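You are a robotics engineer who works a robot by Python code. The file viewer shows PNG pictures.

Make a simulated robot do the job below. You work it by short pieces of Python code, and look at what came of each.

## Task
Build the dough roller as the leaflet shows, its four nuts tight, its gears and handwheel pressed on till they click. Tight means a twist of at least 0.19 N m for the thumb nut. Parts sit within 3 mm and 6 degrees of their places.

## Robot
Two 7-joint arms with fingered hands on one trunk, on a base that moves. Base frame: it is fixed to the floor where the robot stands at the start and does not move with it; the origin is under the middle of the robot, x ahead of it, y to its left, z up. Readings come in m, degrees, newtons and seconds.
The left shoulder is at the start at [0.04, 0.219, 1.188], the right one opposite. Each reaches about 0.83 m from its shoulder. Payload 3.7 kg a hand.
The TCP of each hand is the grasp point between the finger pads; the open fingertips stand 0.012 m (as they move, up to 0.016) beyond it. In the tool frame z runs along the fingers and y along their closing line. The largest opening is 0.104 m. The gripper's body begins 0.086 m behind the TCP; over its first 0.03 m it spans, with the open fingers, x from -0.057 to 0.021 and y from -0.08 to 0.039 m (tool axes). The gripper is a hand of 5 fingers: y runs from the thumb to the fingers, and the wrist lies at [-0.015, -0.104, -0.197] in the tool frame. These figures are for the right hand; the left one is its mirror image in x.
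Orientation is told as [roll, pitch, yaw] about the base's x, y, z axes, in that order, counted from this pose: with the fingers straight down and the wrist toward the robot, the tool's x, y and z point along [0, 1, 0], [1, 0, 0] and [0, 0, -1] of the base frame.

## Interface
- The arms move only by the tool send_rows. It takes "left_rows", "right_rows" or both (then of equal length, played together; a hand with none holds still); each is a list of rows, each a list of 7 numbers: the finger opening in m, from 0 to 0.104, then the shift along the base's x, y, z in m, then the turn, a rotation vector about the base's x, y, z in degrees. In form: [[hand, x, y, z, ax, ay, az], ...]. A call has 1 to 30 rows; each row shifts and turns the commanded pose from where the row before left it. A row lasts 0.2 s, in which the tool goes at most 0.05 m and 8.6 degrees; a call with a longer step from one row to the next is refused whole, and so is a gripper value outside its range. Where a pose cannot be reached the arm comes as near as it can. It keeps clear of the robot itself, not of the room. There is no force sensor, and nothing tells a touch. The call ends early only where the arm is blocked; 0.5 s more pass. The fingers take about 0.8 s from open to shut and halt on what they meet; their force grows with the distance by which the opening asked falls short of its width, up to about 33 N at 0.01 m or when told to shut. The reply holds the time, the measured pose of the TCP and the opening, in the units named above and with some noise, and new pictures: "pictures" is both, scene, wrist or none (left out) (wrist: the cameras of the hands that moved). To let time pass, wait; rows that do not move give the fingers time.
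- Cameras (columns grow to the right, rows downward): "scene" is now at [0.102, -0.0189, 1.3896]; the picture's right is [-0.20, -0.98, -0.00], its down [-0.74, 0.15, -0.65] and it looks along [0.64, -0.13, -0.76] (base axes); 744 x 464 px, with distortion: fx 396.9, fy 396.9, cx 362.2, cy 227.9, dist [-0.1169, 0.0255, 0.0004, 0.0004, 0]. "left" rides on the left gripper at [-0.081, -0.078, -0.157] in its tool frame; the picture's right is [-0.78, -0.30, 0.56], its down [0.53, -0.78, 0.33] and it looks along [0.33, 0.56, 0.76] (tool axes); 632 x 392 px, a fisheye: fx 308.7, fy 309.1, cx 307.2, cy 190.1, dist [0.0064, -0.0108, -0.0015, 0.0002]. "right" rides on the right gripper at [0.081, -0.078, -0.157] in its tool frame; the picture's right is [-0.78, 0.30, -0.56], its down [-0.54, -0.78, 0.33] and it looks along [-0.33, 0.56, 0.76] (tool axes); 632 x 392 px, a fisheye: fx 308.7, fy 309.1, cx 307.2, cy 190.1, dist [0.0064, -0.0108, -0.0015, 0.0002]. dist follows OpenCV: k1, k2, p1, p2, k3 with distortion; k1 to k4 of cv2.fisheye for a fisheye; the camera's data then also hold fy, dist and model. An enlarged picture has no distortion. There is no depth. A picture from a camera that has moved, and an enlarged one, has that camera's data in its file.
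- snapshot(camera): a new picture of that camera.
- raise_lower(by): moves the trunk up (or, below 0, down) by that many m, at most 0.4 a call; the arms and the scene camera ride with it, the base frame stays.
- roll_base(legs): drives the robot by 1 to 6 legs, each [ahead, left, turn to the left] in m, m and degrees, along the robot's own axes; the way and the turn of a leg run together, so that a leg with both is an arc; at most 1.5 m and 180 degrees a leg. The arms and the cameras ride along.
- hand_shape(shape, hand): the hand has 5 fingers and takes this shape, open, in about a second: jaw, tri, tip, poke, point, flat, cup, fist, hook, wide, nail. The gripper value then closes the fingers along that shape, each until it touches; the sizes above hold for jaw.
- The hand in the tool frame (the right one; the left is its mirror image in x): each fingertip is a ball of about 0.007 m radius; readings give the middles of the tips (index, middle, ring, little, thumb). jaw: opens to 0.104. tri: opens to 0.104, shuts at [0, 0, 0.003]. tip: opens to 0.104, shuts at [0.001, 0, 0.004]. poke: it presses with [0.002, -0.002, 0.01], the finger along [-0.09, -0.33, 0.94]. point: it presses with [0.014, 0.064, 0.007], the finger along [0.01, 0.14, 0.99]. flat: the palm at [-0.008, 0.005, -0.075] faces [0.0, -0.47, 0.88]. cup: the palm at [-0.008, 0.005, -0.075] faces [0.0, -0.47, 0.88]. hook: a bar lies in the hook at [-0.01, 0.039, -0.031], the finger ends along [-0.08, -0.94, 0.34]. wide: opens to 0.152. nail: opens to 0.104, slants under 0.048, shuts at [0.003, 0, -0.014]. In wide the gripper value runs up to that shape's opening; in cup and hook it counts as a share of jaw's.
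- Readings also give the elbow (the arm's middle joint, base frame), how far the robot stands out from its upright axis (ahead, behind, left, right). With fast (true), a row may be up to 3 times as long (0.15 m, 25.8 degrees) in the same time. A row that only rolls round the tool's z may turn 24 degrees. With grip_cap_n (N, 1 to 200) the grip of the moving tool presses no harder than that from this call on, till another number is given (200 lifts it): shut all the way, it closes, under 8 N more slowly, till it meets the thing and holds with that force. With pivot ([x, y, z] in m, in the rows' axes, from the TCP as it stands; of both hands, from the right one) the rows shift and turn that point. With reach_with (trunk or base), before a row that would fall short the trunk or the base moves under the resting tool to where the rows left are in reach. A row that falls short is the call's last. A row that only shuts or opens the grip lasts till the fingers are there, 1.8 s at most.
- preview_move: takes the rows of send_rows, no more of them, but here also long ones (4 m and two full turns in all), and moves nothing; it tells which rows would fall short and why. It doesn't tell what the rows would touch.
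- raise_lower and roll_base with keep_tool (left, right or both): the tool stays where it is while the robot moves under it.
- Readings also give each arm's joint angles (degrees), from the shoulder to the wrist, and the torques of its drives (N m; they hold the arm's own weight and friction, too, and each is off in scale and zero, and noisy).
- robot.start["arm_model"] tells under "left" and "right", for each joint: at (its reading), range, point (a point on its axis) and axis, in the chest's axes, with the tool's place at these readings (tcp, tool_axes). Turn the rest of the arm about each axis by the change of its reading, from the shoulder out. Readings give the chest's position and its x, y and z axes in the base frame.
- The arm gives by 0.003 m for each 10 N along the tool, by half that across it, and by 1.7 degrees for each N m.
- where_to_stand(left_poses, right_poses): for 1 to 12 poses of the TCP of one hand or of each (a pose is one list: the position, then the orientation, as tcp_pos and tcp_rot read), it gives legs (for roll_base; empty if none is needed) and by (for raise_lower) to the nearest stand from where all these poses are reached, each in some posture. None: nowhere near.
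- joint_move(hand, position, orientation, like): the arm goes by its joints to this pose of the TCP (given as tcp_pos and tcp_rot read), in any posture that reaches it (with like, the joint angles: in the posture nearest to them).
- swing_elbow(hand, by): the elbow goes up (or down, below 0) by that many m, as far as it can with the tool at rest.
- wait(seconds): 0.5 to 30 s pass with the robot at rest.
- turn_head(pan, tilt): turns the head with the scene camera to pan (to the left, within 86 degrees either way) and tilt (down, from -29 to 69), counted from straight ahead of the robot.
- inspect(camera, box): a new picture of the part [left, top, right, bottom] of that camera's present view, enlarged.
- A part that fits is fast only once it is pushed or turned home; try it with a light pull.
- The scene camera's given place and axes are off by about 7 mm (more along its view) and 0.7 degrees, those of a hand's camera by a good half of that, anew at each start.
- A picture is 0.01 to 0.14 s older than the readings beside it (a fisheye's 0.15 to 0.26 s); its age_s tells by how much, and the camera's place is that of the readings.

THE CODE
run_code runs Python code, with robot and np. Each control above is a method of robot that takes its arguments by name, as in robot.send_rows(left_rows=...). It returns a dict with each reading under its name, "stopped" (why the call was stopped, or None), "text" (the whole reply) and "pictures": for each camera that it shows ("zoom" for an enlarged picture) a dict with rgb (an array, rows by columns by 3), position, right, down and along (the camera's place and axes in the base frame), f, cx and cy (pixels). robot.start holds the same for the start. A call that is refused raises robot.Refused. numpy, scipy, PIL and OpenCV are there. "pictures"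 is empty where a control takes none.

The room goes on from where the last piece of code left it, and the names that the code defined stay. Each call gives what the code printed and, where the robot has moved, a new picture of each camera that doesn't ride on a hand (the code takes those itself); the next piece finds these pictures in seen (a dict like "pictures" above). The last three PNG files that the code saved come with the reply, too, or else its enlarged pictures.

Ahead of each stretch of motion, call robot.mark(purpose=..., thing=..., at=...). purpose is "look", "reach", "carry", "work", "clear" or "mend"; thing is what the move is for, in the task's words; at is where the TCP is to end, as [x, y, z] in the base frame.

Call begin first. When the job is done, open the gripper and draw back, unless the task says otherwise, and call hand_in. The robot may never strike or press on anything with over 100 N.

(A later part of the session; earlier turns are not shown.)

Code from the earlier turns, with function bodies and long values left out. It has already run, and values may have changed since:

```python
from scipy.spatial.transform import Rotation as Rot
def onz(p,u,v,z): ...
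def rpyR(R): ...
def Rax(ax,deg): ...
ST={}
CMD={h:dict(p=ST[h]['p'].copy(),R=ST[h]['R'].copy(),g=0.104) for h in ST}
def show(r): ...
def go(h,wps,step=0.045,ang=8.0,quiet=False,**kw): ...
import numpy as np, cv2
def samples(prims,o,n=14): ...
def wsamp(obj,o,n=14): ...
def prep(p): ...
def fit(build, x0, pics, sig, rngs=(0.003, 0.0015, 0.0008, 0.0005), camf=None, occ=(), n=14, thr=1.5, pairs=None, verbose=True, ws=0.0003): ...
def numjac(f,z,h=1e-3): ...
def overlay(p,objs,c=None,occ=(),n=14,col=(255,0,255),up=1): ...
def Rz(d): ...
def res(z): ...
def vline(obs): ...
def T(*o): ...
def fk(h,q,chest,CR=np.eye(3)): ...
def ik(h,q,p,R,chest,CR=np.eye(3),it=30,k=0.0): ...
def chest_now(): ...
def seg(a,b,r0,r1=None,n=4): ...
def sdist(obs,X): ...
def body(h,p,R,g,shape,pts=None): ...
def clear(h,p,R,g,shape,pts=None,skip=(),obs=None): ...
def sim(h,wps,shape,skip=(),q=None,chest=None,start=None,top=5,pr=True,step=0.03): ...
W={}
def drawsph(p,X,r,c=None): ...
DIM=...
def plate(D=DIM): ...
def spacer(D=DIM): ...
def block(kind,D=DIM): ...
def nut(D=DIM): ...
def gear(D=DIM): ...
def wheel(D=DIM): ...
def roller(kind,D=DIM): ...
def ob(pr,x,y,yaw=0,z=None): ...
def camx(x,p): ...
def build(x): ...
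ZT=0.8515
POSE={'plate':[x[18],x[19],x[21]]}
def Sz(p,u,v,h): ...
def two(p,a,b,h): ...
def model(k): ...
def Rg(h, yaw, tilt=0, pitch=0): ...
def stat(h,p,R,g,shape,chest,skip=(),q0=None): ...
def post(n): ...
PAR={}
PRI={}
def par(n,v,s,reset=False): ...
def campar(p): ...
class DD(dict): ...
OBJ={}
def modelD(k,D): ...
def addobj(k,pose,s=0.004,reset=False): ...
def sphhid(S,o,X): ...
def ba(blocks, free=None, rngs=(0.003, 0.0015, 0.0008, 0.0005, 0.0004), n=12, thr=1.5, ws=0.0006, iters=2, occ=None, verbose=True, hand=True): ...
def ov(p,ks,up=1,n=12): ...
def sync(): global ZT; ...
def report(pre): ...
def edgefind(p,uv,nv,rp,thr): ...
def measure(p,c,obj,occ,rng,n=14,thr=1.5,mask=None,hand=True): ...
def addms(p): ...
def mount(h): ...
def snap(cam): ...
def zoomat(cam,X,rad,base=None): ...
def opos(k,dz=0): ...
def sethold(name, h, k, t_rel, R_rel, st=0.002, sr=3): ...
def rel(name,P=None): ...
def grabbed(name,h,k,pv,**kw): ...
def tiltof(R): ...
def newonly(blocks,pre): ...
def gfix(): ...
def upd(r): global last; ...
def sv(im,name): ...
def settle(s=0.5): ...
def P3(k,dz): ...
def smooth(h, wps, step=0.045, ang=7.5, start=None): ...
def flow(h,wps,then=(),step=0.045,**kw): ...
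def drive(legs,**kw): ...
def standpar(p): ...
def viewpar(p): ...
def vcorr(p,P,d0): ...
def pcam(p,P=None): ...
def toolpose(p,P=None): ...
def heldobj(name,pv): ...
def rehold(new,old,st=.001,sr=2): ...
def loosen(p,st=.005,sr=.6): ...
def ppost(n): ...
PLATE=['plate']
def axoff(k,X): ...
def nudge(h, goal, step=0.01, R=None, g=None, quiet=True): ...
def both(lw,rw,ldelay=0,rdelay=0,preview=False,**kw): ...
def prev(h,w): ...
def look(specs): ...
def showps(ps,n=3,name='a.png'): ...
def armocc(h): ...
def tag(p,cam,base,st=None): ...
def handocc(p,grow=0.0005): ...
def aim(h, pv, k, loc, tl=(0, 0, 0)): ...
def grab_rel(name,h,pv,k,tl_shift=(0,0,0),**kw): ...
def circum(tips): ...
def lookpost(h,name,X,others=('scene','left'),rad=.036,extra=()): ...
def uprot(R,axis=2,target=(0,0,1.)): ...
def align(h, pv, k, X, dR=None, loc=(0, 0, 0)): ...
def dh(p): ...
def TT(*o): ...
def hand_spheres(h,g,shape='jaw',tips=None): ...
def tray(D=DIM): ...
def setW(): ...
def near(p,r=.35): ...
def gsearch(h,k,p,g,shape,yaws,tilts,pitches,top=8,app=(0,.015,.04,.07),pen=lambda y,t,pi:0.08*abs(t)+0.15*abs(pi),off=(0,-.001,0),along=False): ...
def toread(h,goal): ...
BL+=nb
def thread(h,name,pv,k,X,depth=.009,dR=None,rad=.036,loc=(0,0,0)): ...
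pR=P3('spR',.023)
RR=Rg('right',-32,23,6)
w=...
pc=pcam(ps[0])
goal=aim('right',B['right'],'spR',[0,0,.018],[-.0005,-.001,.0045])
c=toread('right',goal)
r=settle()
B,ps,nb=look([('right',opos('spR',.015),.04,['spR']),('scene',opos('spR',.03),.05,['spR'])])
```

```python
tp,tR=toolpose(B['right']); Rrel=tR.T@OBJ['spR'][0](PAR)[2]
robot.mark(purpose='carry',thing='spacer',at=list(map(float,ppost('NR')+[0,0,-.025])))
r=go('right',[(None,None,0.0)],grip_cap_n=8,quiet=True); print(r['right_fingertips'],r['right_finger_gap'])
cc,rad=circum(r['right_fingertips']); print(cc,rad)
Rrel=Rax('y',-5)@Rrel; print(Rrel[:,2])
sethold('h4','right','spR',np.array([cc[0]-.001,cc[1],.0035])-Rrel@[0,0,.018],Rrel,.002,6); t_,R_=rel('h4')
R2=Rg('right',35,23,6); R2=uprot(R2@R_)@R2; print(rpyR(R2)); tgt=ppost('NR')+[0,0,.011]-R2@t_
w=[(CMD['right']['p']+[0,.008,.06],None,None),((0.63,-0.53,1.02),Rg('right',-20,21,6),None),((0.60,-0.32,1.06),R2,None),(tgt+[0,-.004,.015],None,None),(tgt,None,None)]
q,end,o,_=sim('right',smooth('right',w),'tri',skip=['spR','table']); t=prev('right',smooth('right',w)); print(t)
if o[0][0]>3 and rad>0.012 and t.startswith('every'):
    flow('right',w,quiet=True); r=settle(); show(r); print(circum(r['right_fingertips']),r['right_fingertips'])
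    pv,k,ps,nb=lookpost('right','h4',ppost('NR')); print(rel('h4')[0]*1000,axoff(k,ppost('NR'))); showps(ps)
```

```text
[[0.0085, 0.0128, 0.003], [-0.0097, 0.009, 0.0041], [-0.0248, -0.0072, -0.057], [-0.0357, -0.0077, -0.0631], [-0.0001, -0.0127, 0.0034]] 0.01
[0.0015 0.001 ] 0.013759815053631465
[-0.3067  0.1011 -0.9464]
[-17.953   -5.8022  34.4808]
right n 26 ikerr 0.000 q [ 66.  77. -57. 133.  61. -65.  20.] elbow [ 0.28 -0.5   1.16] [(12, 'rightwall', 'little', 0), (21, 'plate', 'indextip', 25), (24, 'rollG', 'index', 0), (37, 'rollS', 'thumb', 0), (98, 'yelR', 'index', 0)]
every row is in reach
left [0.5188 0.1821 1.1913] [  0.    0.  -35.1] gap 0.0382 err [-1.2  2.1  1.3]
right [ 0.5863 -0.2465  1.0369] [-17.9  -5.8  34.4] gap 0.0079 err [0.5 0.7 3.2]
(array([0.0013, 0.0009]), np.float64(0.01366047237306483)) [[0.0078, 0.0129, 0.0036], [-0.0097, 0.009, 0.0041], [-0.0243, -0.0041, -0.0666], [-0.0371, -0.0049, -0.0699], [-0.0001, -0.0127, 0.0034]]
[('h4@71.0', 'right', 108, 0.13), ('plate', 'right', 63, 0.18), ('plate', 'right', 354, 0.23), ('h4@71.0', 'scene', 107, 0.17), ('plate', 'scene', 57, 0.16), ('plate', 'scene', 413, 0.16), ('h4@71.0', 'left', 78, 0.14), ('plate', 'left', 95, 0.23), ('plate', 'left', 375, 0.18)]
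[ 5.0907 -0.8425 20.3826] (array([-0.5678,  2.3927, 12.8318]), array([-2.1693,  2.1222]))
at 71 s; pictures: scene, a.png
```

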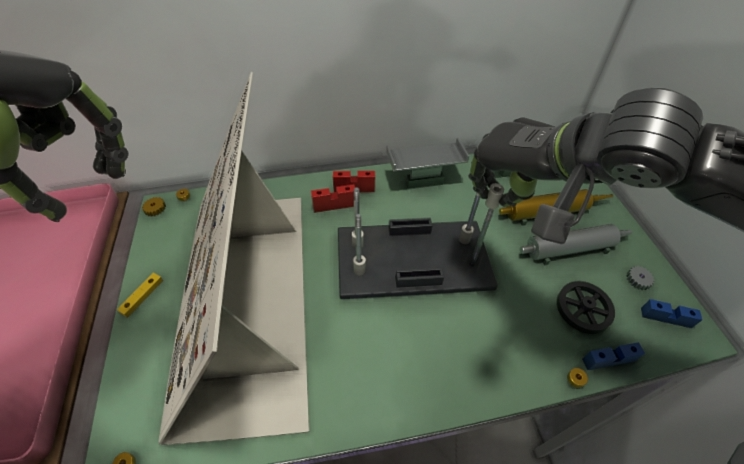

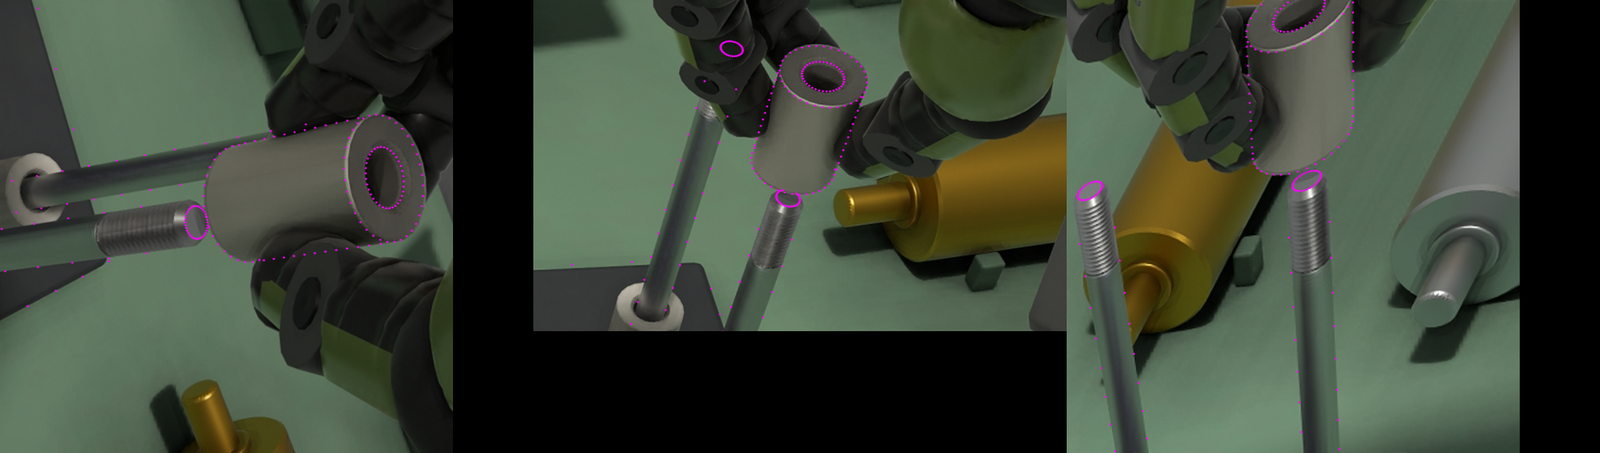

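```python
BL+=nb
def thread(h,name,pv,k,X,depth=.009,dR=None,rad=.036,loc=(0,0,0),others=('scene',),hov=.004):
    p0,R0_,g0=align(h,pv,k,X,dR,loc)
    go(h,[(p0+[0,0,hov],R0_,None,.006)],quiet=True); r=settle(); e=g0-ST[h]['p']; print('hover err',e*1000); e[2]=0
    if np.linalg.norm(e)>.0005: p0=p0+e*.8; w=[(p0+[0,0,hov*.4],None,None,.004)]
    else: w=[]
    go(h,w+[(p0+[0,0,-depth],None,None,.004)],quiet=True); r=settle(); print('reading to seat line',(g0-ST[h]['p'])*1000,r[h+'_finger_gap'])
    rehold(name+'i',name,.001,2); pv2,k2,ps,nb=lookpost(h,name+'i',X,others=others,rad=rad); off,tl=axoff(k2,X); slip=(rel(name+'i')[0]-rel(name)[0])*1000; print('after',off,tl,'slip',slip); showps(ps,2)
    return p0,g0,pv2,k2,off,slip
p0,g0,pv2,k2,off,slip=thread('right','h4',pv,k,ppost('NR'))
print([clear('right',g0+[0,0,-d],CMD['right']['R'],.028,'tri',obs={'p':W['plate']})[0] for d in(.03,.04,.05)])
```

```text
hover err [ 1.0605  1.0317 -2.9744]
reading to seat line [ 1.6605 -0.5683  9.4256] 0.0077
[('h4i@74.2', 'right', 105, 0.16), ('plate', 'right', 23, 0.16), ('plate', 'right', 316, 0.21), ('h4i@74.2', 'scene', 105, 0.17), ('plate', 'scene', 22, 0.19), ('plate', 'scene', 375, 0.15)]
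after [-0.6327 -0.4348 -8.3368] [0.2984 1.0342] slip [ 0.0651 -0.4018 -0.1444]
[(10, 'p', 'thumbtip'), (10, 'p', 'thumbtip'), (10, 'p', 'thumbtip')]
at 74 s; pictures: scene, a.png
```

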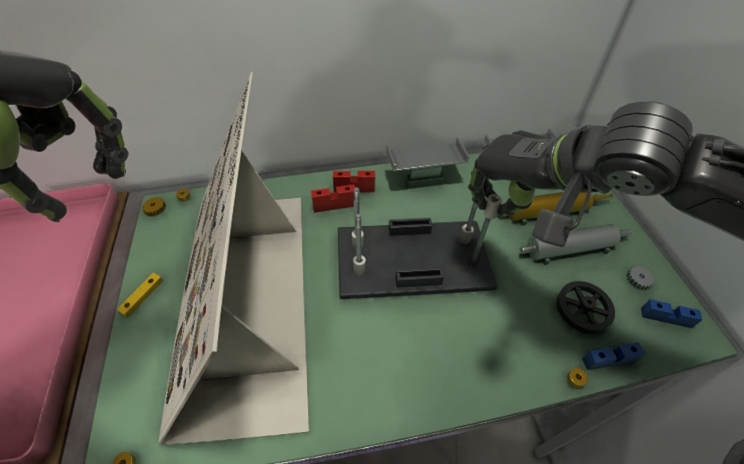

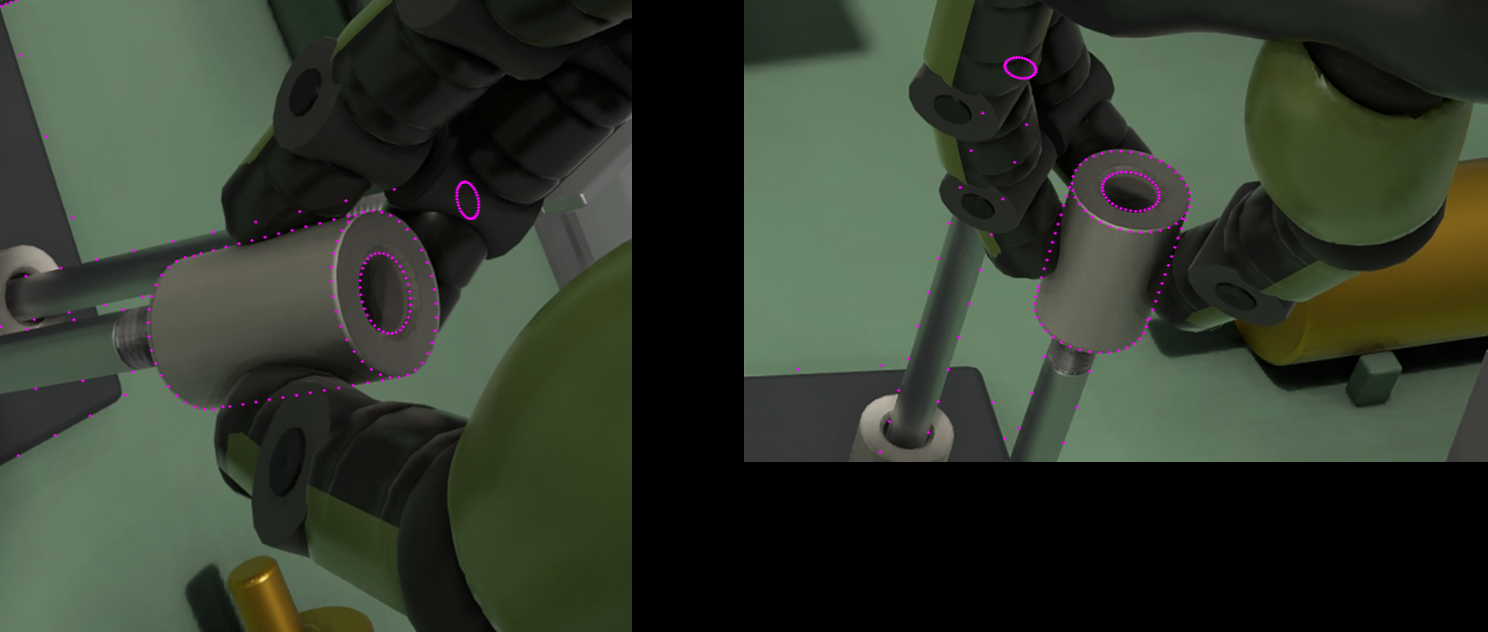

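```python
r=go('right',[(p0+[.001,0,-.044],None,None,.011)],quiet=True)
robot.mark(purpose='clear',thing='spacer',at=list(map(float,g0+[0,0,.03])))
r=go('right',[(None,None,.028)],quiet=True); r=settle()
POSE['spR']=list(ppost('NR')[:2])+[0,ZT+DIM['T']]; sync()
def opt(k,loc): 
    _,t,R=W[k]; return t+R@np.array(loc,float)
for k_,yaw in(('blue1',POSE['blue1'][2]+90),('blue2',POSE['blue2'][2]+90)):
    p_=opt(k_,[.019,0,.0185]); R_=Rg('right',yaw); print(k_,p_,yaw)
    w=[(CMD['right']['p']+[0,0,.055],None,None),((0.52,-0.36,1.04),Rg('right',10,8,3),.034),(p_+[0.01,0,.09],R_,.034),(p_+[0,0,.06],None,.034)]
    q,end,_,_=sim('right',smooth('right',w)+[(p_,None,.032)],'tri',skip=[k_,'table'],top=5); print(prev('right',smooth('right',w)+[(p_,None,.032)]))
c3=zoomat('scene',opos('plate',.05),.1); sv(c3,'a.png')
```

```text
blue1 [ 0.3912 -0.4124  0.8747] -3.429667610207261
right n 19 ikerr 0.000 q [  74.  122. -111.  135.   44.  -27.   40.] elbow [ 0.04 -0.47  1.22] [(7, 'wheel', 'index', 18), (9, 'plate', 'thumbtip', 0), (49, 'blue2', 'little', 18), (53, 'rightwall', 'upper', 5), (65, 'nutNR', 'thumbtip', 18)]
every row is in reach
blue2 [ 0.4234 -0.5455  0.8747] -27.32882877292583
right n 23 ikerr 0.000 q [  68.  116. -101.  115.   50.  -28.   55.] elbow [ 0.08 -0.49  1.23] [(9, 'plate', 'thumbtip', 0), (25, 'rightwall', 'little', 20), (30, 'gearS', 'index', 22), (87, 'spR', 'thumbtip', 0), (88, 'blue1', 'thumb', 22)]
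every row is in reach
at 77 s; pictures: scene, a.png
```

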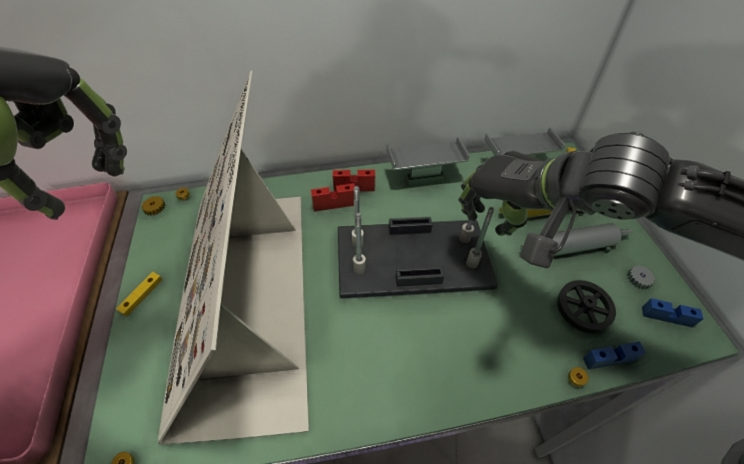

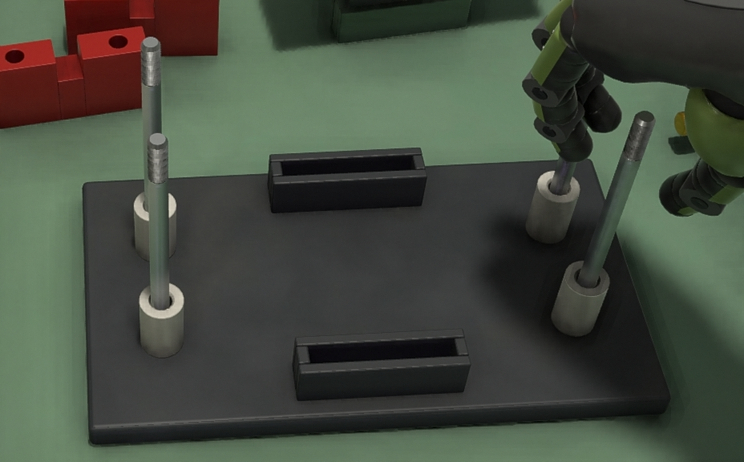

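```python
k_='blue1'; p_=opt(k_,[.019,0,.0185]); R_=Rg('right',POSE[k_][2]+90)
w=[(CMD['right']['p']+[0,0,.055],None,None),((0.52,-0.36,1.04),Rg('right',10,8,3),.032),(p_+[0.012,0,.09],R_,.032),(p_+[0,0,.05],None,.030)]
robot.mark(purpose='reach',thing='blue block',at=list(map(float,p_)))
flow('right',w,quiet=True); r=settle(); show(r); print(r['right_joint angles'],r['right_elbow'],r['stands out'])
B,ps,nb=look([('right',opos(k_,.015),.06,[k_]),('scene',opos(k_,.02),.06,[k_]),('right',opos('nutNR',.01),.03,['nutNR']),('scene',opos('plate',.05),.1,['plate'])])
ba(nb,free=newonly(nb,[]),rngs=(.006,.004,.002,.0008)); print((toolpose(B['right'])[0]-ST['right']['p'])*1000); showps(ps[:3],3)
```

```text
left [0.5183 0.1805 1.1916] [  0.1  -0.1 -35.1] gap 0.0382 err [-1.7  0.5  1.6]
right [ 0.3887 -0.4107  0.9278] [-0.2 -0.1 -3.5] gap 0.0291 err [-2.5  1.7  3.1]
[66.9, 128.2, -95.4, 140.3, 59.1, -29.8, 32.5] [0.0228, -0.459, 1.2558] [0.43, 0.328, 0.55, 0.545]
[('blue1', 'right', 240, 0.11), ('blue1', 'scene', 251, 0.1), ('nutNR', 'right', 114, 0.26), ('plate', 'scene', 555, 0.17)]
[-0.4603  0.1652 -0.3783]
at 80 s; pictures: scene, a.png
```

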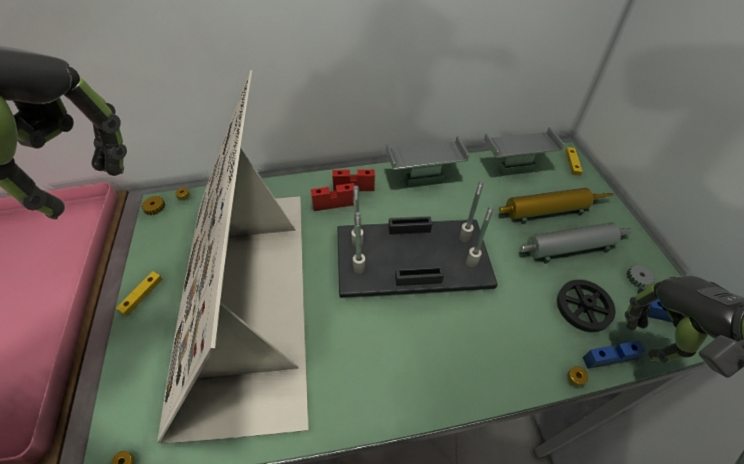

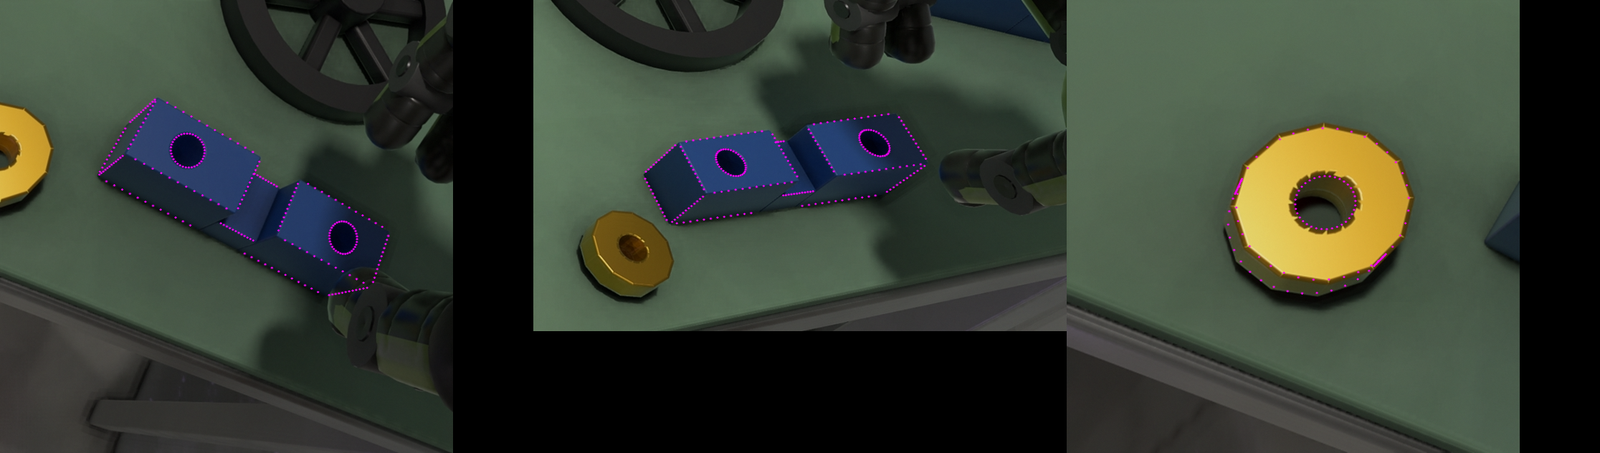

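```python
BL+=nb
def grasp(h,pv,k,loc,tl,cap,pre=.02,g=None,step=.015):
    goal=aim(h,pv,k,loc,tl); c=toread(h,goal)
    go(h,[(c+[0,0,pre],None,g,step*1.5),(c,None,None,.01)],quiet=True); r=settle(); e=goal-ST[h]['p']; print('grasp err',e*1000)
    if np.linalg.norm(e)>.0015: go(h,[(toread(h,goal),None,None)],quiet=True)
    tp,tR=toolpose(pv); _,t,R=OBJ[k][0](PAR); Rrel=tR.T@R
    return np.array(tl)-Rrel@np.array(loc),Rrel
def shut(h,cap):
    r=go(h,[(None,None,0.0)],grip_cap_n=cap,quiet=True); print('tips',r[h+'_fingertips'],r[h+'_finger_gap']); return r
def pmid(s): return (ppost('N'+s)+ppost('F'+s))/2
def prot(): return OBJ[PLATE[0]][0](PAR)[2]
t_,R_=grasp('right',B['right'],'blue1',[.019,0,.0135],[0,-.0005,.0045],12)
robot.mark(purpose='carry',thing='blue block',at=list(map(float,pmid('L')+[.019,0,-.055])))
r=shut('right',12)
sethold('b1','right','blue1',t_,R_,.002,3); R2=prot()@R_.T; print(rpyR(R2)); tgt=pmid('L')+[0,0,.011]-R2@t_
w=[(CMD['right']['p']+[0.005,0,.06],None,None),((0.47,-0.37,1.02),Rg('right',20),None),((0.56,-0.24,1.075),Rg('right',60),None),(tgt+[-.006,-.02,.025],R2,None),(tgt,None,None)]
q,end,o,_=sim('right',smooth('right',w),'tri',skip=['blue1','table']); t=prev('right',smooth('right',w)); print(t)
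def poseoff(k,X,Rt):
    _,t,R=OBJ[k][0](PAR); return (t-X)*1000,np.degrees(Rot.from_matrix(R@Rt.T).as_rotvec())
if o[0][0]>3 and t.startswith('every'):
    flow('right',w,quiet=True); r=settle(); show(r); print(r['right_fingertips'])
    pv,k,ps,nb=lookpost('right','b1',pmid('L'),rad=.055); print(rel('b1')[0]*1000,poseoff(k,pmid('L'),prot())); showps(ps)
```

```text
grasp err [0.9863 2.3888 1.7917]
tips [[0.0089, 0.0139, 0.0047], [-0.0075, 0.0143, 0.0039], [-0.0247, -0.0074, -0.0595], [-0.0358, -0.0077, -0.0662], [0.0, -0.0139, 0.0031]] 0.0145
[-0.1638 -0.1433 82.3907]
right n 30 ikerr 0.000 q [ 74.  34. -57.  87.  95. -81. -33.] elbow [ 0.45 -0.36  1.12] [(19, 'plate', 'middletip', 29), (28, 'wheel', 'index', 0), (53, 'rightwall', 'upper', 14), (60, 'blue2', 'little', 0), (65, 'nutNR', 'indextip', 0)]
every row is in reach
left [0.5196 0.1822 1.1905] [  0.1  -0.1 -35.1] gap 0.0382 err [-0.4  2.2  0.5]
right [ 0.6564 -0.0672  1.0315] [ 0.  -0.2 82.2] gap 0.0139 err [0.2 1.8 1.2]
[[0.0089, 0.0139, 0.0047], [-0.0075, 0.0143, 0.0039], [-0.0248, -0.0039, -0.066], [-0.0366, -0.0051, -0.071], [0.0, -0.0139, 0.0031]]
[('b1@87.9', 'right', 227, 0.07), ('plate', 'right', 75, 0.18), ('plate', 'right', 269, 0.18), ('b1@87.9', 'scene', 244, 0.08), ('plate', 'scene', 104, 0.11), ('plate', 'scene', 309, 0.14), ('b1@87.9', 'left', 221, 0.07), ('plate', 'left', 102, 0.17), ('plate', 'left', 263, 0.17)]
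[16.6764 -0.6752 18.1166] (array([ 0.7527,  3.0263, 12.307 ]), array([-1.4235, -2.023 , -0.0935]))
at 88 s; pictures: scene, a.png
```

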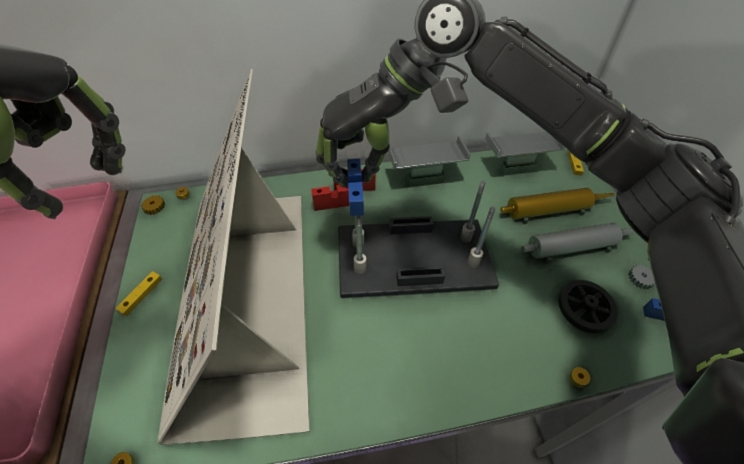

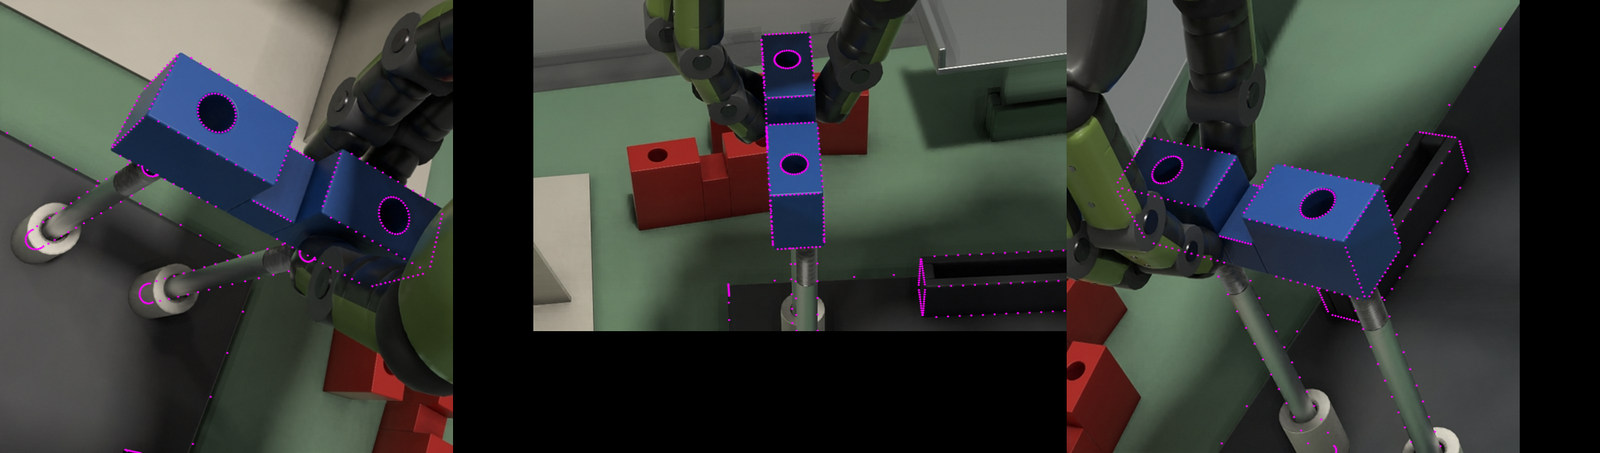

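```python
BL+=nb
def dRto(k,Rt): return Rt@OBJ[k][0](PAR)[2].T
p0,g0,pv2,k2,off,slip=thread('right','b1',pv,k,pmid('L'),dR=dRto(k,prot()),rad=.055)
print(poseoff(k2,pmid('L'),prot()))
print([clear('right',g0+[0,0,-d],CMD['right']['R'],.026,'tri',obs={'p':W['plate']})[0] for d in(.05,.06,.07,.08,.09)])
```

```text
hover err [ 0.979   1.2589 -4.8489]
reading to seat line [ 0.479  -0.2411  9.1511] 0.0124
[('b1i@91.6', 'right', 225, 0.08), ('plate', 'right', 56, 0.35), ('plate', 'right', 250, 0.22), ('b1i@91.6', 'scene', 242, 0.09), ('plate', 'scene', 96, 0.14), ('plate', 'scene', 318, 0.16)]
after [ 0.1704 -0.9447 -9.8488] [-0.0233  0.6319] slip [ 0.4453 -0.3381  0.2199]
(array([ 0.1704, -0.9447, -9.8488]), array([-0.6319, -0.023 ,  0.0543]))
[(9, 'p', 'middletip'), (9, 'p', 'middletip'), (9, 'p', 'middletip'), (9, 'p', 'middletip'), (5, 'p', 'palm')]
at 92 s; pictures: scene, a.png
```

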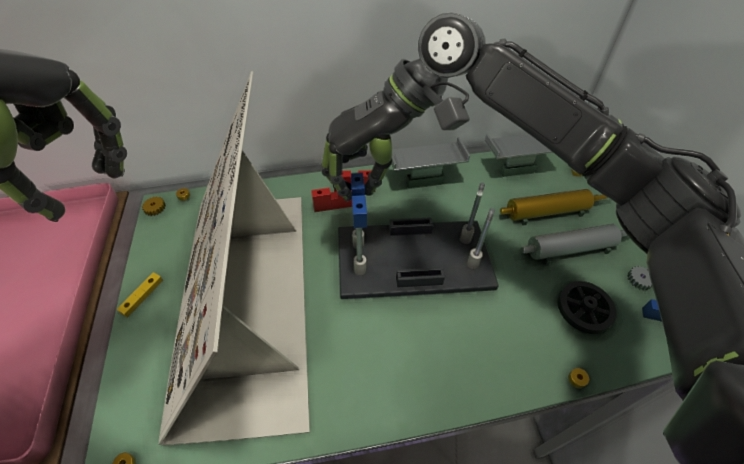

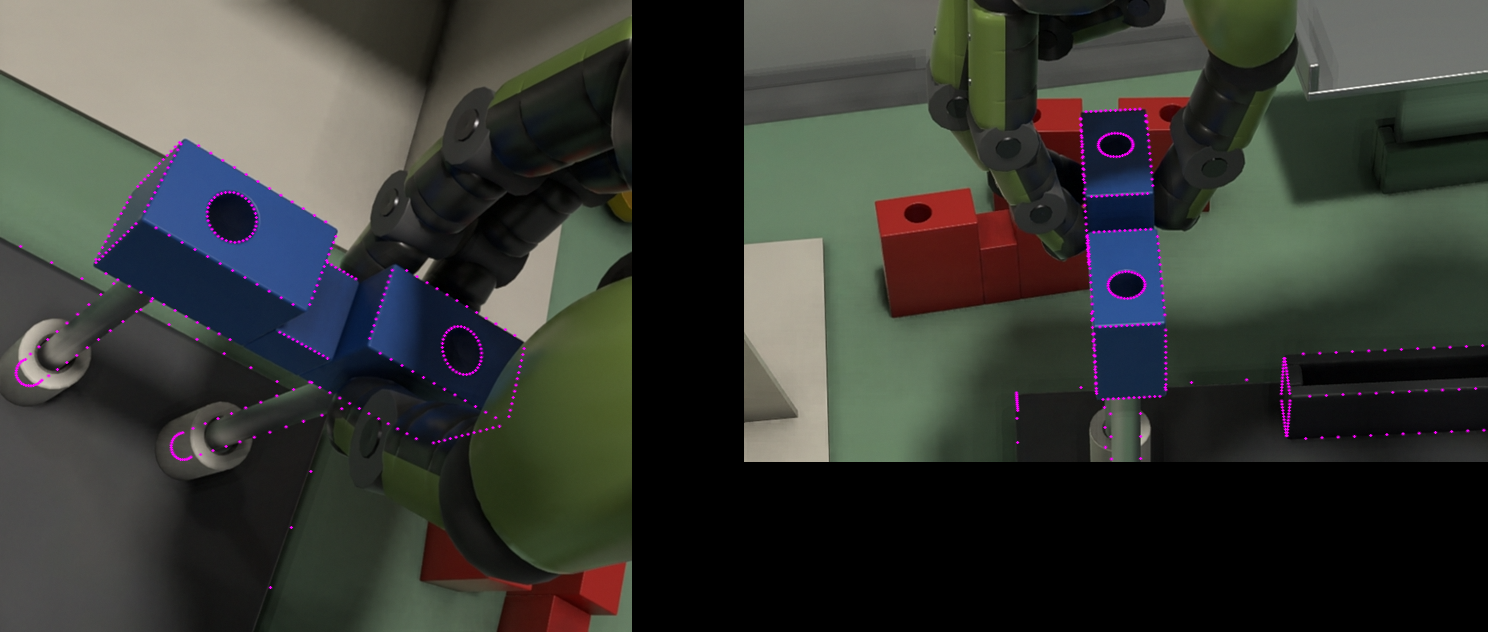

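```python
def slide(h,g0,d0,d1,seg=.024,step=.008):
    n=int(np.ceil((d1-d0)/seg))
    for d in np.linspace(d0,d1,n+1)[1:]:
        e=g0-ST[h]['p']; c=CMD[h]['p']+[.6*e[0],.6*e[1],e[2]-d]
        r=go(h,[(c,None,None,step)],quiet=True); print(np.round((g0-ST[h]['p'])*1000,1),r[h+'_finger_gap'],end='; ')
    print()
NPL=[0]
def newplate(s=.002):
    old=PLATE[0]; NPL[0]+=1; k=f'plate{NPL[0]}'; addobj(k,[PAR[old+'.x'],PAR[old+'.y'],PAR[old+'.a']],s,True); PRI[k+'.a']=(PAR[old+'.a'],1.0); PLATE[0]=k; return k
def placed(): return [W[q] for q in W if q in POSE and len(POSE[q])>3]
def checkplate(cams_=('scene','left'),extra=()):
    old=PLATE[0]; k=newplate(); specs=[(c,opos(old,.04),.11,[k]) for c in cams_]+[('scene',opos('red2',.02),.06,[q for q in('red1','red2') if len(POSE[q])==3]+['tray1']),('scene',opos('wheel',.01),.07,['wheel']),('scene',opos('tray2'),.07,['tray2'])]
    B,ps,nb=look(specs)
    for p in ps: p['occ']=placed()+[W['board']]
    ba(nb,free=newonly(nb,[k+'.']),rngs=(.004,.002,.0008),verbose=False); d=[round((PAR[k+q]-PAR[old+q])*(1 if q=='.a' else 1000),2) for q in('.x','.y','.a')]; print('plate moved',d,[round(ba.sd[k+q]*(1 if q=='.a' else 1000),2) for q in('.x','.y','.a')])
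    POSE['plate']=[PAR[k+'.x'],PAR[k+'.y'],PAR[k+'.a']]; setW(); return ps
def sync():
    global ZT
    ZT=PAR['ZT']
    for m in PAR:
        if m.startswith('d.'): DIM[m[2:]]=PAR[m]
    for k in POSE:
        kk=PLATE[0] if k=='plate' else k
        if kk+'.x' in PAR and len(POSE[k])==3: POSE[k]=[PAR[kk+'.x'],PAR[kk+'.y'],PAR[kk+'.a']]
    setW()
slide('right',g0+[0,.0003,0],.009,.080)
robot.mark(purpose='clear',thing='blue block',at=list(map(float,g0+[0,0,.03])))
r=go('right',[(None,None,.028)],quiet=True); r=settle()
POSE['blue1']=list(pmid('L')[:2])+[POSE['plate'][2],ZT+DIM['T']+.030]; setW()
ps=checkplate(); showps(ps[:2],2)
```

```text
[ 0.6 -0.5 31.2] 0.0123; [ 1.1  0.9 56.8] 0.0123; [-1.   0.7 79.1] 0.0123; 
plate moved [0.22, 0.05, -0.02] [np.float64(0.16), np.float64(0.15), np.float64(0.06)]
at 97 s; pictures: scene, a.png
```

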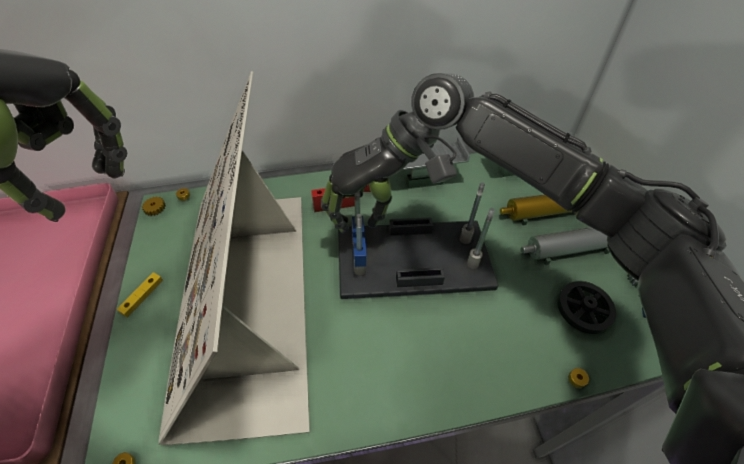

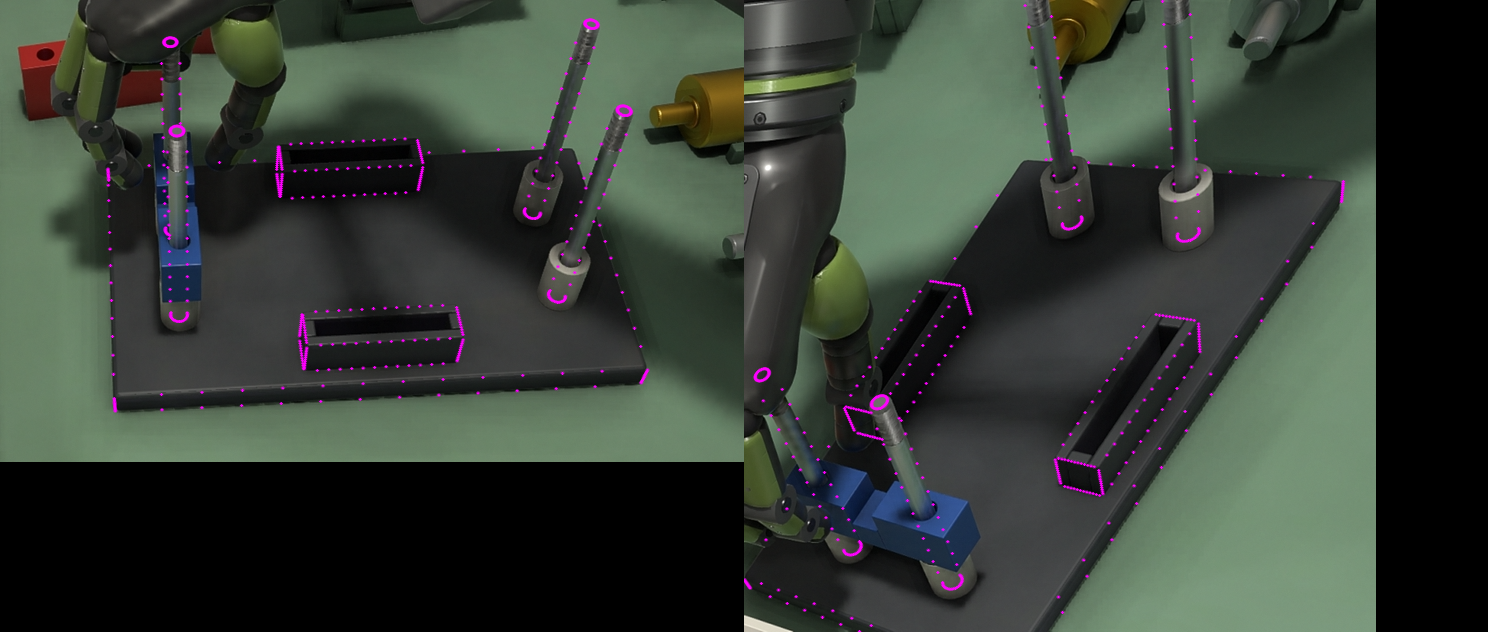

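```python
def safe(h,w,shape,skip,minc=3,then=()):
    ww=smooth(h,w)+list(then); q,end,o,e=sim(h,ww,shape,skip=skip); t=prev(h,ww)
    if o[0][0]<minc or not t.startswith('every') : raise RuntimeError('unsafe '+t)
k_='blue2'; p_=opt(k_,[.019,0,.0185]); R_=Rg('right',POSE[k_][2]+90)
w=[(CMD['right']['p']+[0,0,.09],None,None),((0.62,-0.20,1.075),Rg('right',60),.03),((0.52,-0.42,1.04),Rg('right',5),.03),(p_+[0.01,.012,.09],R_,.03),(p_+[0,0,.05],None,.030)]
safe('right',w,'tri',['blue1',k_,'table'])
robot.mark(purpose='reach',thing='blue block',at=list(map(float,p_)))
flow('right',w,quiet=True); r=settle(); print(r['right_elbow'],r['stands out'])
B,ps,nb=look([('right',opos(k_,.015),.06,[k_]),('scene',opos(k_,.02),.06,[k_]),('scene',opos('wheel',.01),.07,['wheel']),('right',opos('wheel',.01),.07,['wheel'])])
ba(nb,free=newonly(nb,[k_]),rngs=(.006,.004,.002,.0008)); print((toolpose(B['right'])[0]-ST['right']['p'])*1000); showps(ps[:2],2)
if ba.stats[0][3]<.2:
    t_,R_=grasp('right',B['right'],k_,[.019,0,.0135],[0,-.0005,.0045],12)
    robot.mark(purpose='carry',thing='blue block',at=list(map(float,pmid('R')+[.019,0,-.06])))
    r=shut('right',12)
    sethold('b2','right',k_,t_,R_,.002,3); R2=prot()@R_.T; tgt=pmid('R')+[0,0,.011]-R2@t_
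    w=[(CMD['right']['p']+[0.005,0.005,.06],None,None),((0.50,-0.47,1.01),Rg('right',10),None),((0.58,-0.35,1.06),Rg('right',55),None),(tgt+[-.004,-.015,.022],R2,None),(tgt,None,None)]
    safe('right',w,'tri',[k_,'table']); flow('right',w,quiet=True); r=settle()
    pv,k,ps,nb=lookpost('right','b2',pmid('R'),rad=.055); print(rel('b2')[0]*1000,poseoff(k,pmid('R'),prot())); showps(ps,3,'b.png')
```

```text
right n 38 ikerr 0.000 q [ 61. 120. -89. 118.  62. -31.  46.] elbow [ 0.07 -0.48  1.26] [(10, 'plate', 'middletip', 0), (25, 'rightwall', 'little', 37), (48, 'spM', 'thumbtip', 0), (58, 'spL', 'indextip', 0), (61, 'gearS', 'indextip', 37)]
[0.0602, -0.4802, 1.2557] [0.43, 0.327, 0.55, 0.633]
[('blue2', 'right', 247, 0.08), ('blue2', 'scene', 255, 0.07), ('wheel', 'scene', 171, 0.18), ('wheel', 'right', 163, 0.25)]
[ 1.38    0.1736 -1.1011]
grasp err [-1.6375 -0.9097  0.6161]
tips [[0.0083, 0.0125, 0.0037], [-0.0098, 0.0129, 0.0041], [-0.0239, -0.0067, -0.0604], [-0.036, -0.0086, -0.0654], [0.0005, -0.0151, 0.0012]] 0.0134
right n 34 ikerr 0.000 q [ 72.  58. -57.  86. 110. -86. -54.] elbow [ 0.37 -0.46  1.14] [(19, 'plate', 'middletip', 33), (27, 'rightwall', 'little', 0), (46, 'gearS', 'index', 0), (95, 'wheel', 'indextip', 0), (119, 'rollS', 'index', 0)]
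[('b2@110.1', 'right', 68, 0.3), ('plate1', 'right', 186, 0.18), ('plate1', 'right', 345, 0.19), ('b2@110.1', 'scene', 58, 0.29), ('plate1', 'scene', 94, 0.12), ('plate1', 'scene', 408, 0.14), ('b2@110.1', 'left', 31, 0.4), ('plate1', 'left', 113, 0.22), ('plate1', 'left', 329, 0.21)]
[13.7093 -3.4728 18.3974] (array([ 4.5254, -2.9731, 11.8036]), array([-0.281 , -3.3918,  0.4746]))
at 110 s; pictures: scene, a.png, b.png
```

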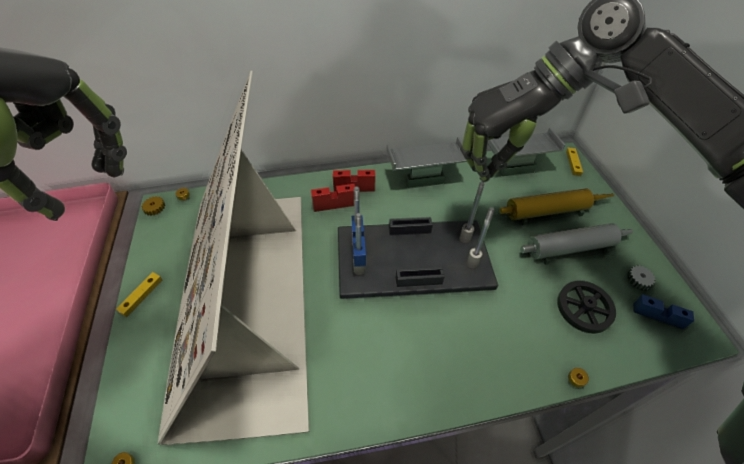

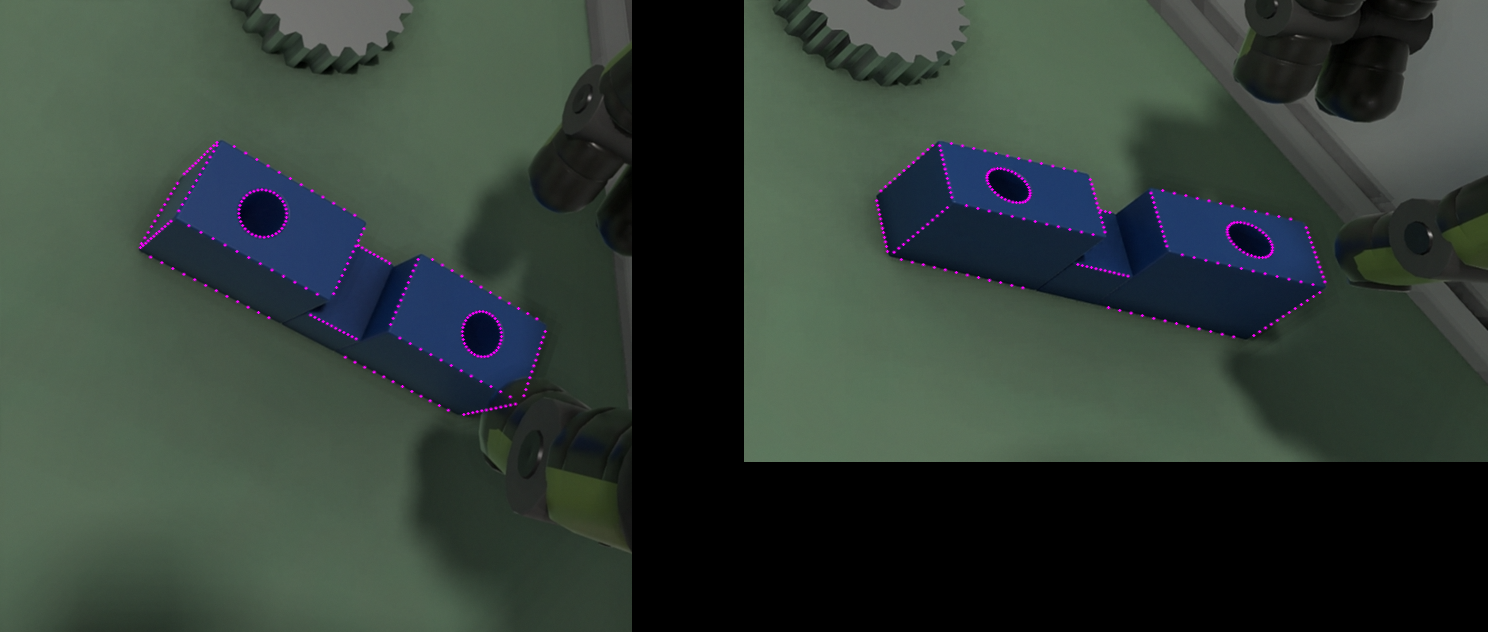

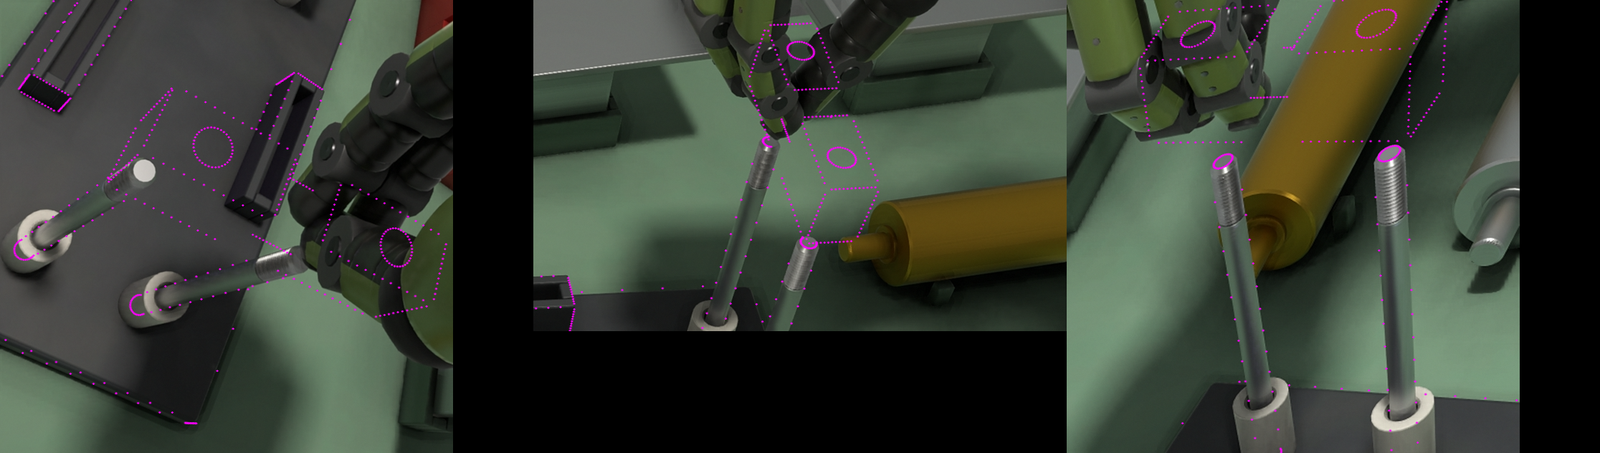

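```python
print(last['right_finger_gap'],last['right_fingertips'])
old=[PAR['blue2'+q] for q in('.x','.y','.a')]
z_=zoomat('scene',opos('blue2',.02)+[.02,0,0],.075); A=onz(pcam(z_),0,0,ZT)
sv(ov(z_,['blue2']),'a.png'); print(old)
```

```text
0.0 [[0.008, 0.004, 0.0027], [-0.0099, 0.0021, 0.0027], [-0.0248, -0.0058, -0.066], [-0.0366, -0.0052, -0.0704], [0.0011, -0.0032, 0.002]]
[0.43221243887639693, -0.5285289914640942, -117.22967618049869]
at 110 s; pictures: a.png
```

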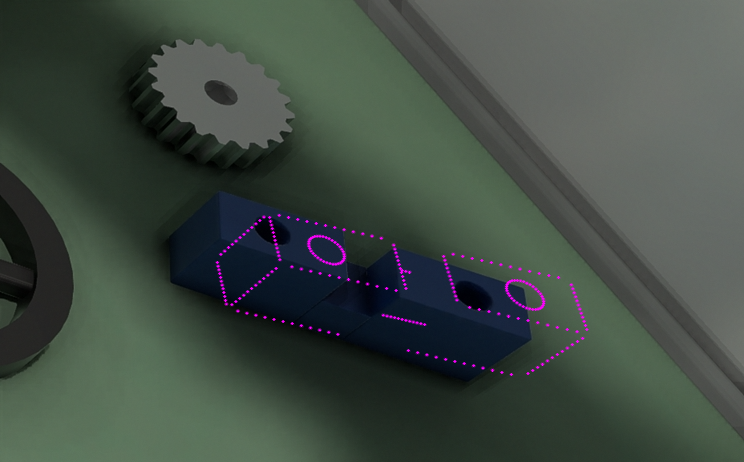

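```python
pc=pcam(z_); A=onz(pc,272,231,ZT+.028); Bq=onz(pc,474,295,ZT+.028); d=Bq-A
POSE['blue2']=[(A[0]+Bq[0])/2,(A[1]+Bq[1])/2,np.degrees(np.arctan2(d[1],d[0]))]; addobj('blue2n',POSE['blue2'],.004,True); setW(); print(POSE['blue2'])
k_='blue2n'; p_=opt('blue2',[.015,0,.018]); R_=Rg('right',POSE['blue2'][2]+90)
w=[(CMD['right']['p']+[-.02,-.04,.025],Rg('right',70),.01),((0.52,-0.44,1.02),Rg('right',5),.03),(p_+[0.01,.012,.09],R_,.03),(p_+[0,0,.045],None,.030)]
safe('right',w,'tri',['blue2','table'])
robot.mark(purpose='mend',thing='blue block',at=list(map(float,p_)))
flow('right',w,quiet=True); r=settle()
B,ps,nb=look([('right',opos(k_,.015),.06,[k_]),('scene',opos(k_,.02),.06,[k_]),('scene',opos('wheel',.01),.07,['wheel']),('right',opos('wheel',.01),.07,['wheel'])])
ba(nb,free=newonly(nb,[k_]),rngs=(.006,.004,.002,.0008)); 
assert ba.stats[0][3]<.2
t_,R_=grasp('right',B['right'],k_,[.015,0,.0125],[0,-.0005,.0045],12)
r=shut('right',25); sethold('b2','right','blue2',t_,R_,.002,3)
def inhand(h,name,rad=.055,others=('scene',),dz=.014):
    pv=snap(h); k=heldobj(name,pv); ps=[]
    for cam in(h,)+tuple(others):
        p=zoomat(cam,opos(k,dz),rad,pv if cam==h else None); p['ks']=[k]; ps.append(p)
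    nb=[(p,k) for p in ps]; ba(nb,free=newonly(nb,[name+'.']),rngs=(.005,.004,.002,.0008)); print('in hand',rel(name)[0]*1000,np.degrees([PAR[f'{name}.r{i}'] for i in range(3)]),'gap',ST[h]['g']); return pv,k,ps
go('right',[(CMD['right']['p']+[0,0,.008],None,None,.008),(CMD['right']['p']+[0,0,.03],None,None,.012)],quiet=True); r=settle(); print(r['right_fingertips'])
pv,k,ps=inhand('right','b2'); showps(ps,2)
```

```text
[np.float64(0.43768962992282195), np.float64(-0.5152398310160946), np.float64(-124.56844102038767)]
right n 34 ikerr 0.000 q [ 62. 118. -89. 123.  50. -39.  65.] elbow [ 0.08 -0.48  1.25] [(28, 'plate', 'middletip', 0), (43, 'rightwall', 'little', 33), (52, 'gearS', 'indextip', 33), (92, 'wheel', 'thumbtip', 33), (114, 'rollS', 'index', 33)]
[('blue2n', 'right', 233, 0.09), ('blue2n', 'scene', 237, 0.07), ('wheel', 'scene', 170, 0.15), ('wheel', 'right', 165, 0.36)]
grasp err [-0.4752  0.6226  0.4803]
tips [[0.0084, 0.0136, 0.0037], [-0.0105, 0.0131, 0.0039], [-0.0239, -0.0066, -0.0613], [-0.0358, -0.0086, -0.0667], [0.0001, -0.0134, 0.0022]] 0.0121
[[0.0084, 0.0136, 0.0037], [-0.0105, 0.0131, 0.0039], [-0.0243, -0.0045, -0.0653], [-0.0371, -0.0059, -0.0698], [0.0001, -0.0134, 0.0022]]
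[('b2@119.3', 'right', 211, 0.07), ('b2@119.3', 'scene', 188, 0.09)]
in hand [14.3265 -0.7219 15.6623] [-1.3952 -1.1695 -0.4266] gap 0.012
at 119 s; pictures: scene, a.png
```

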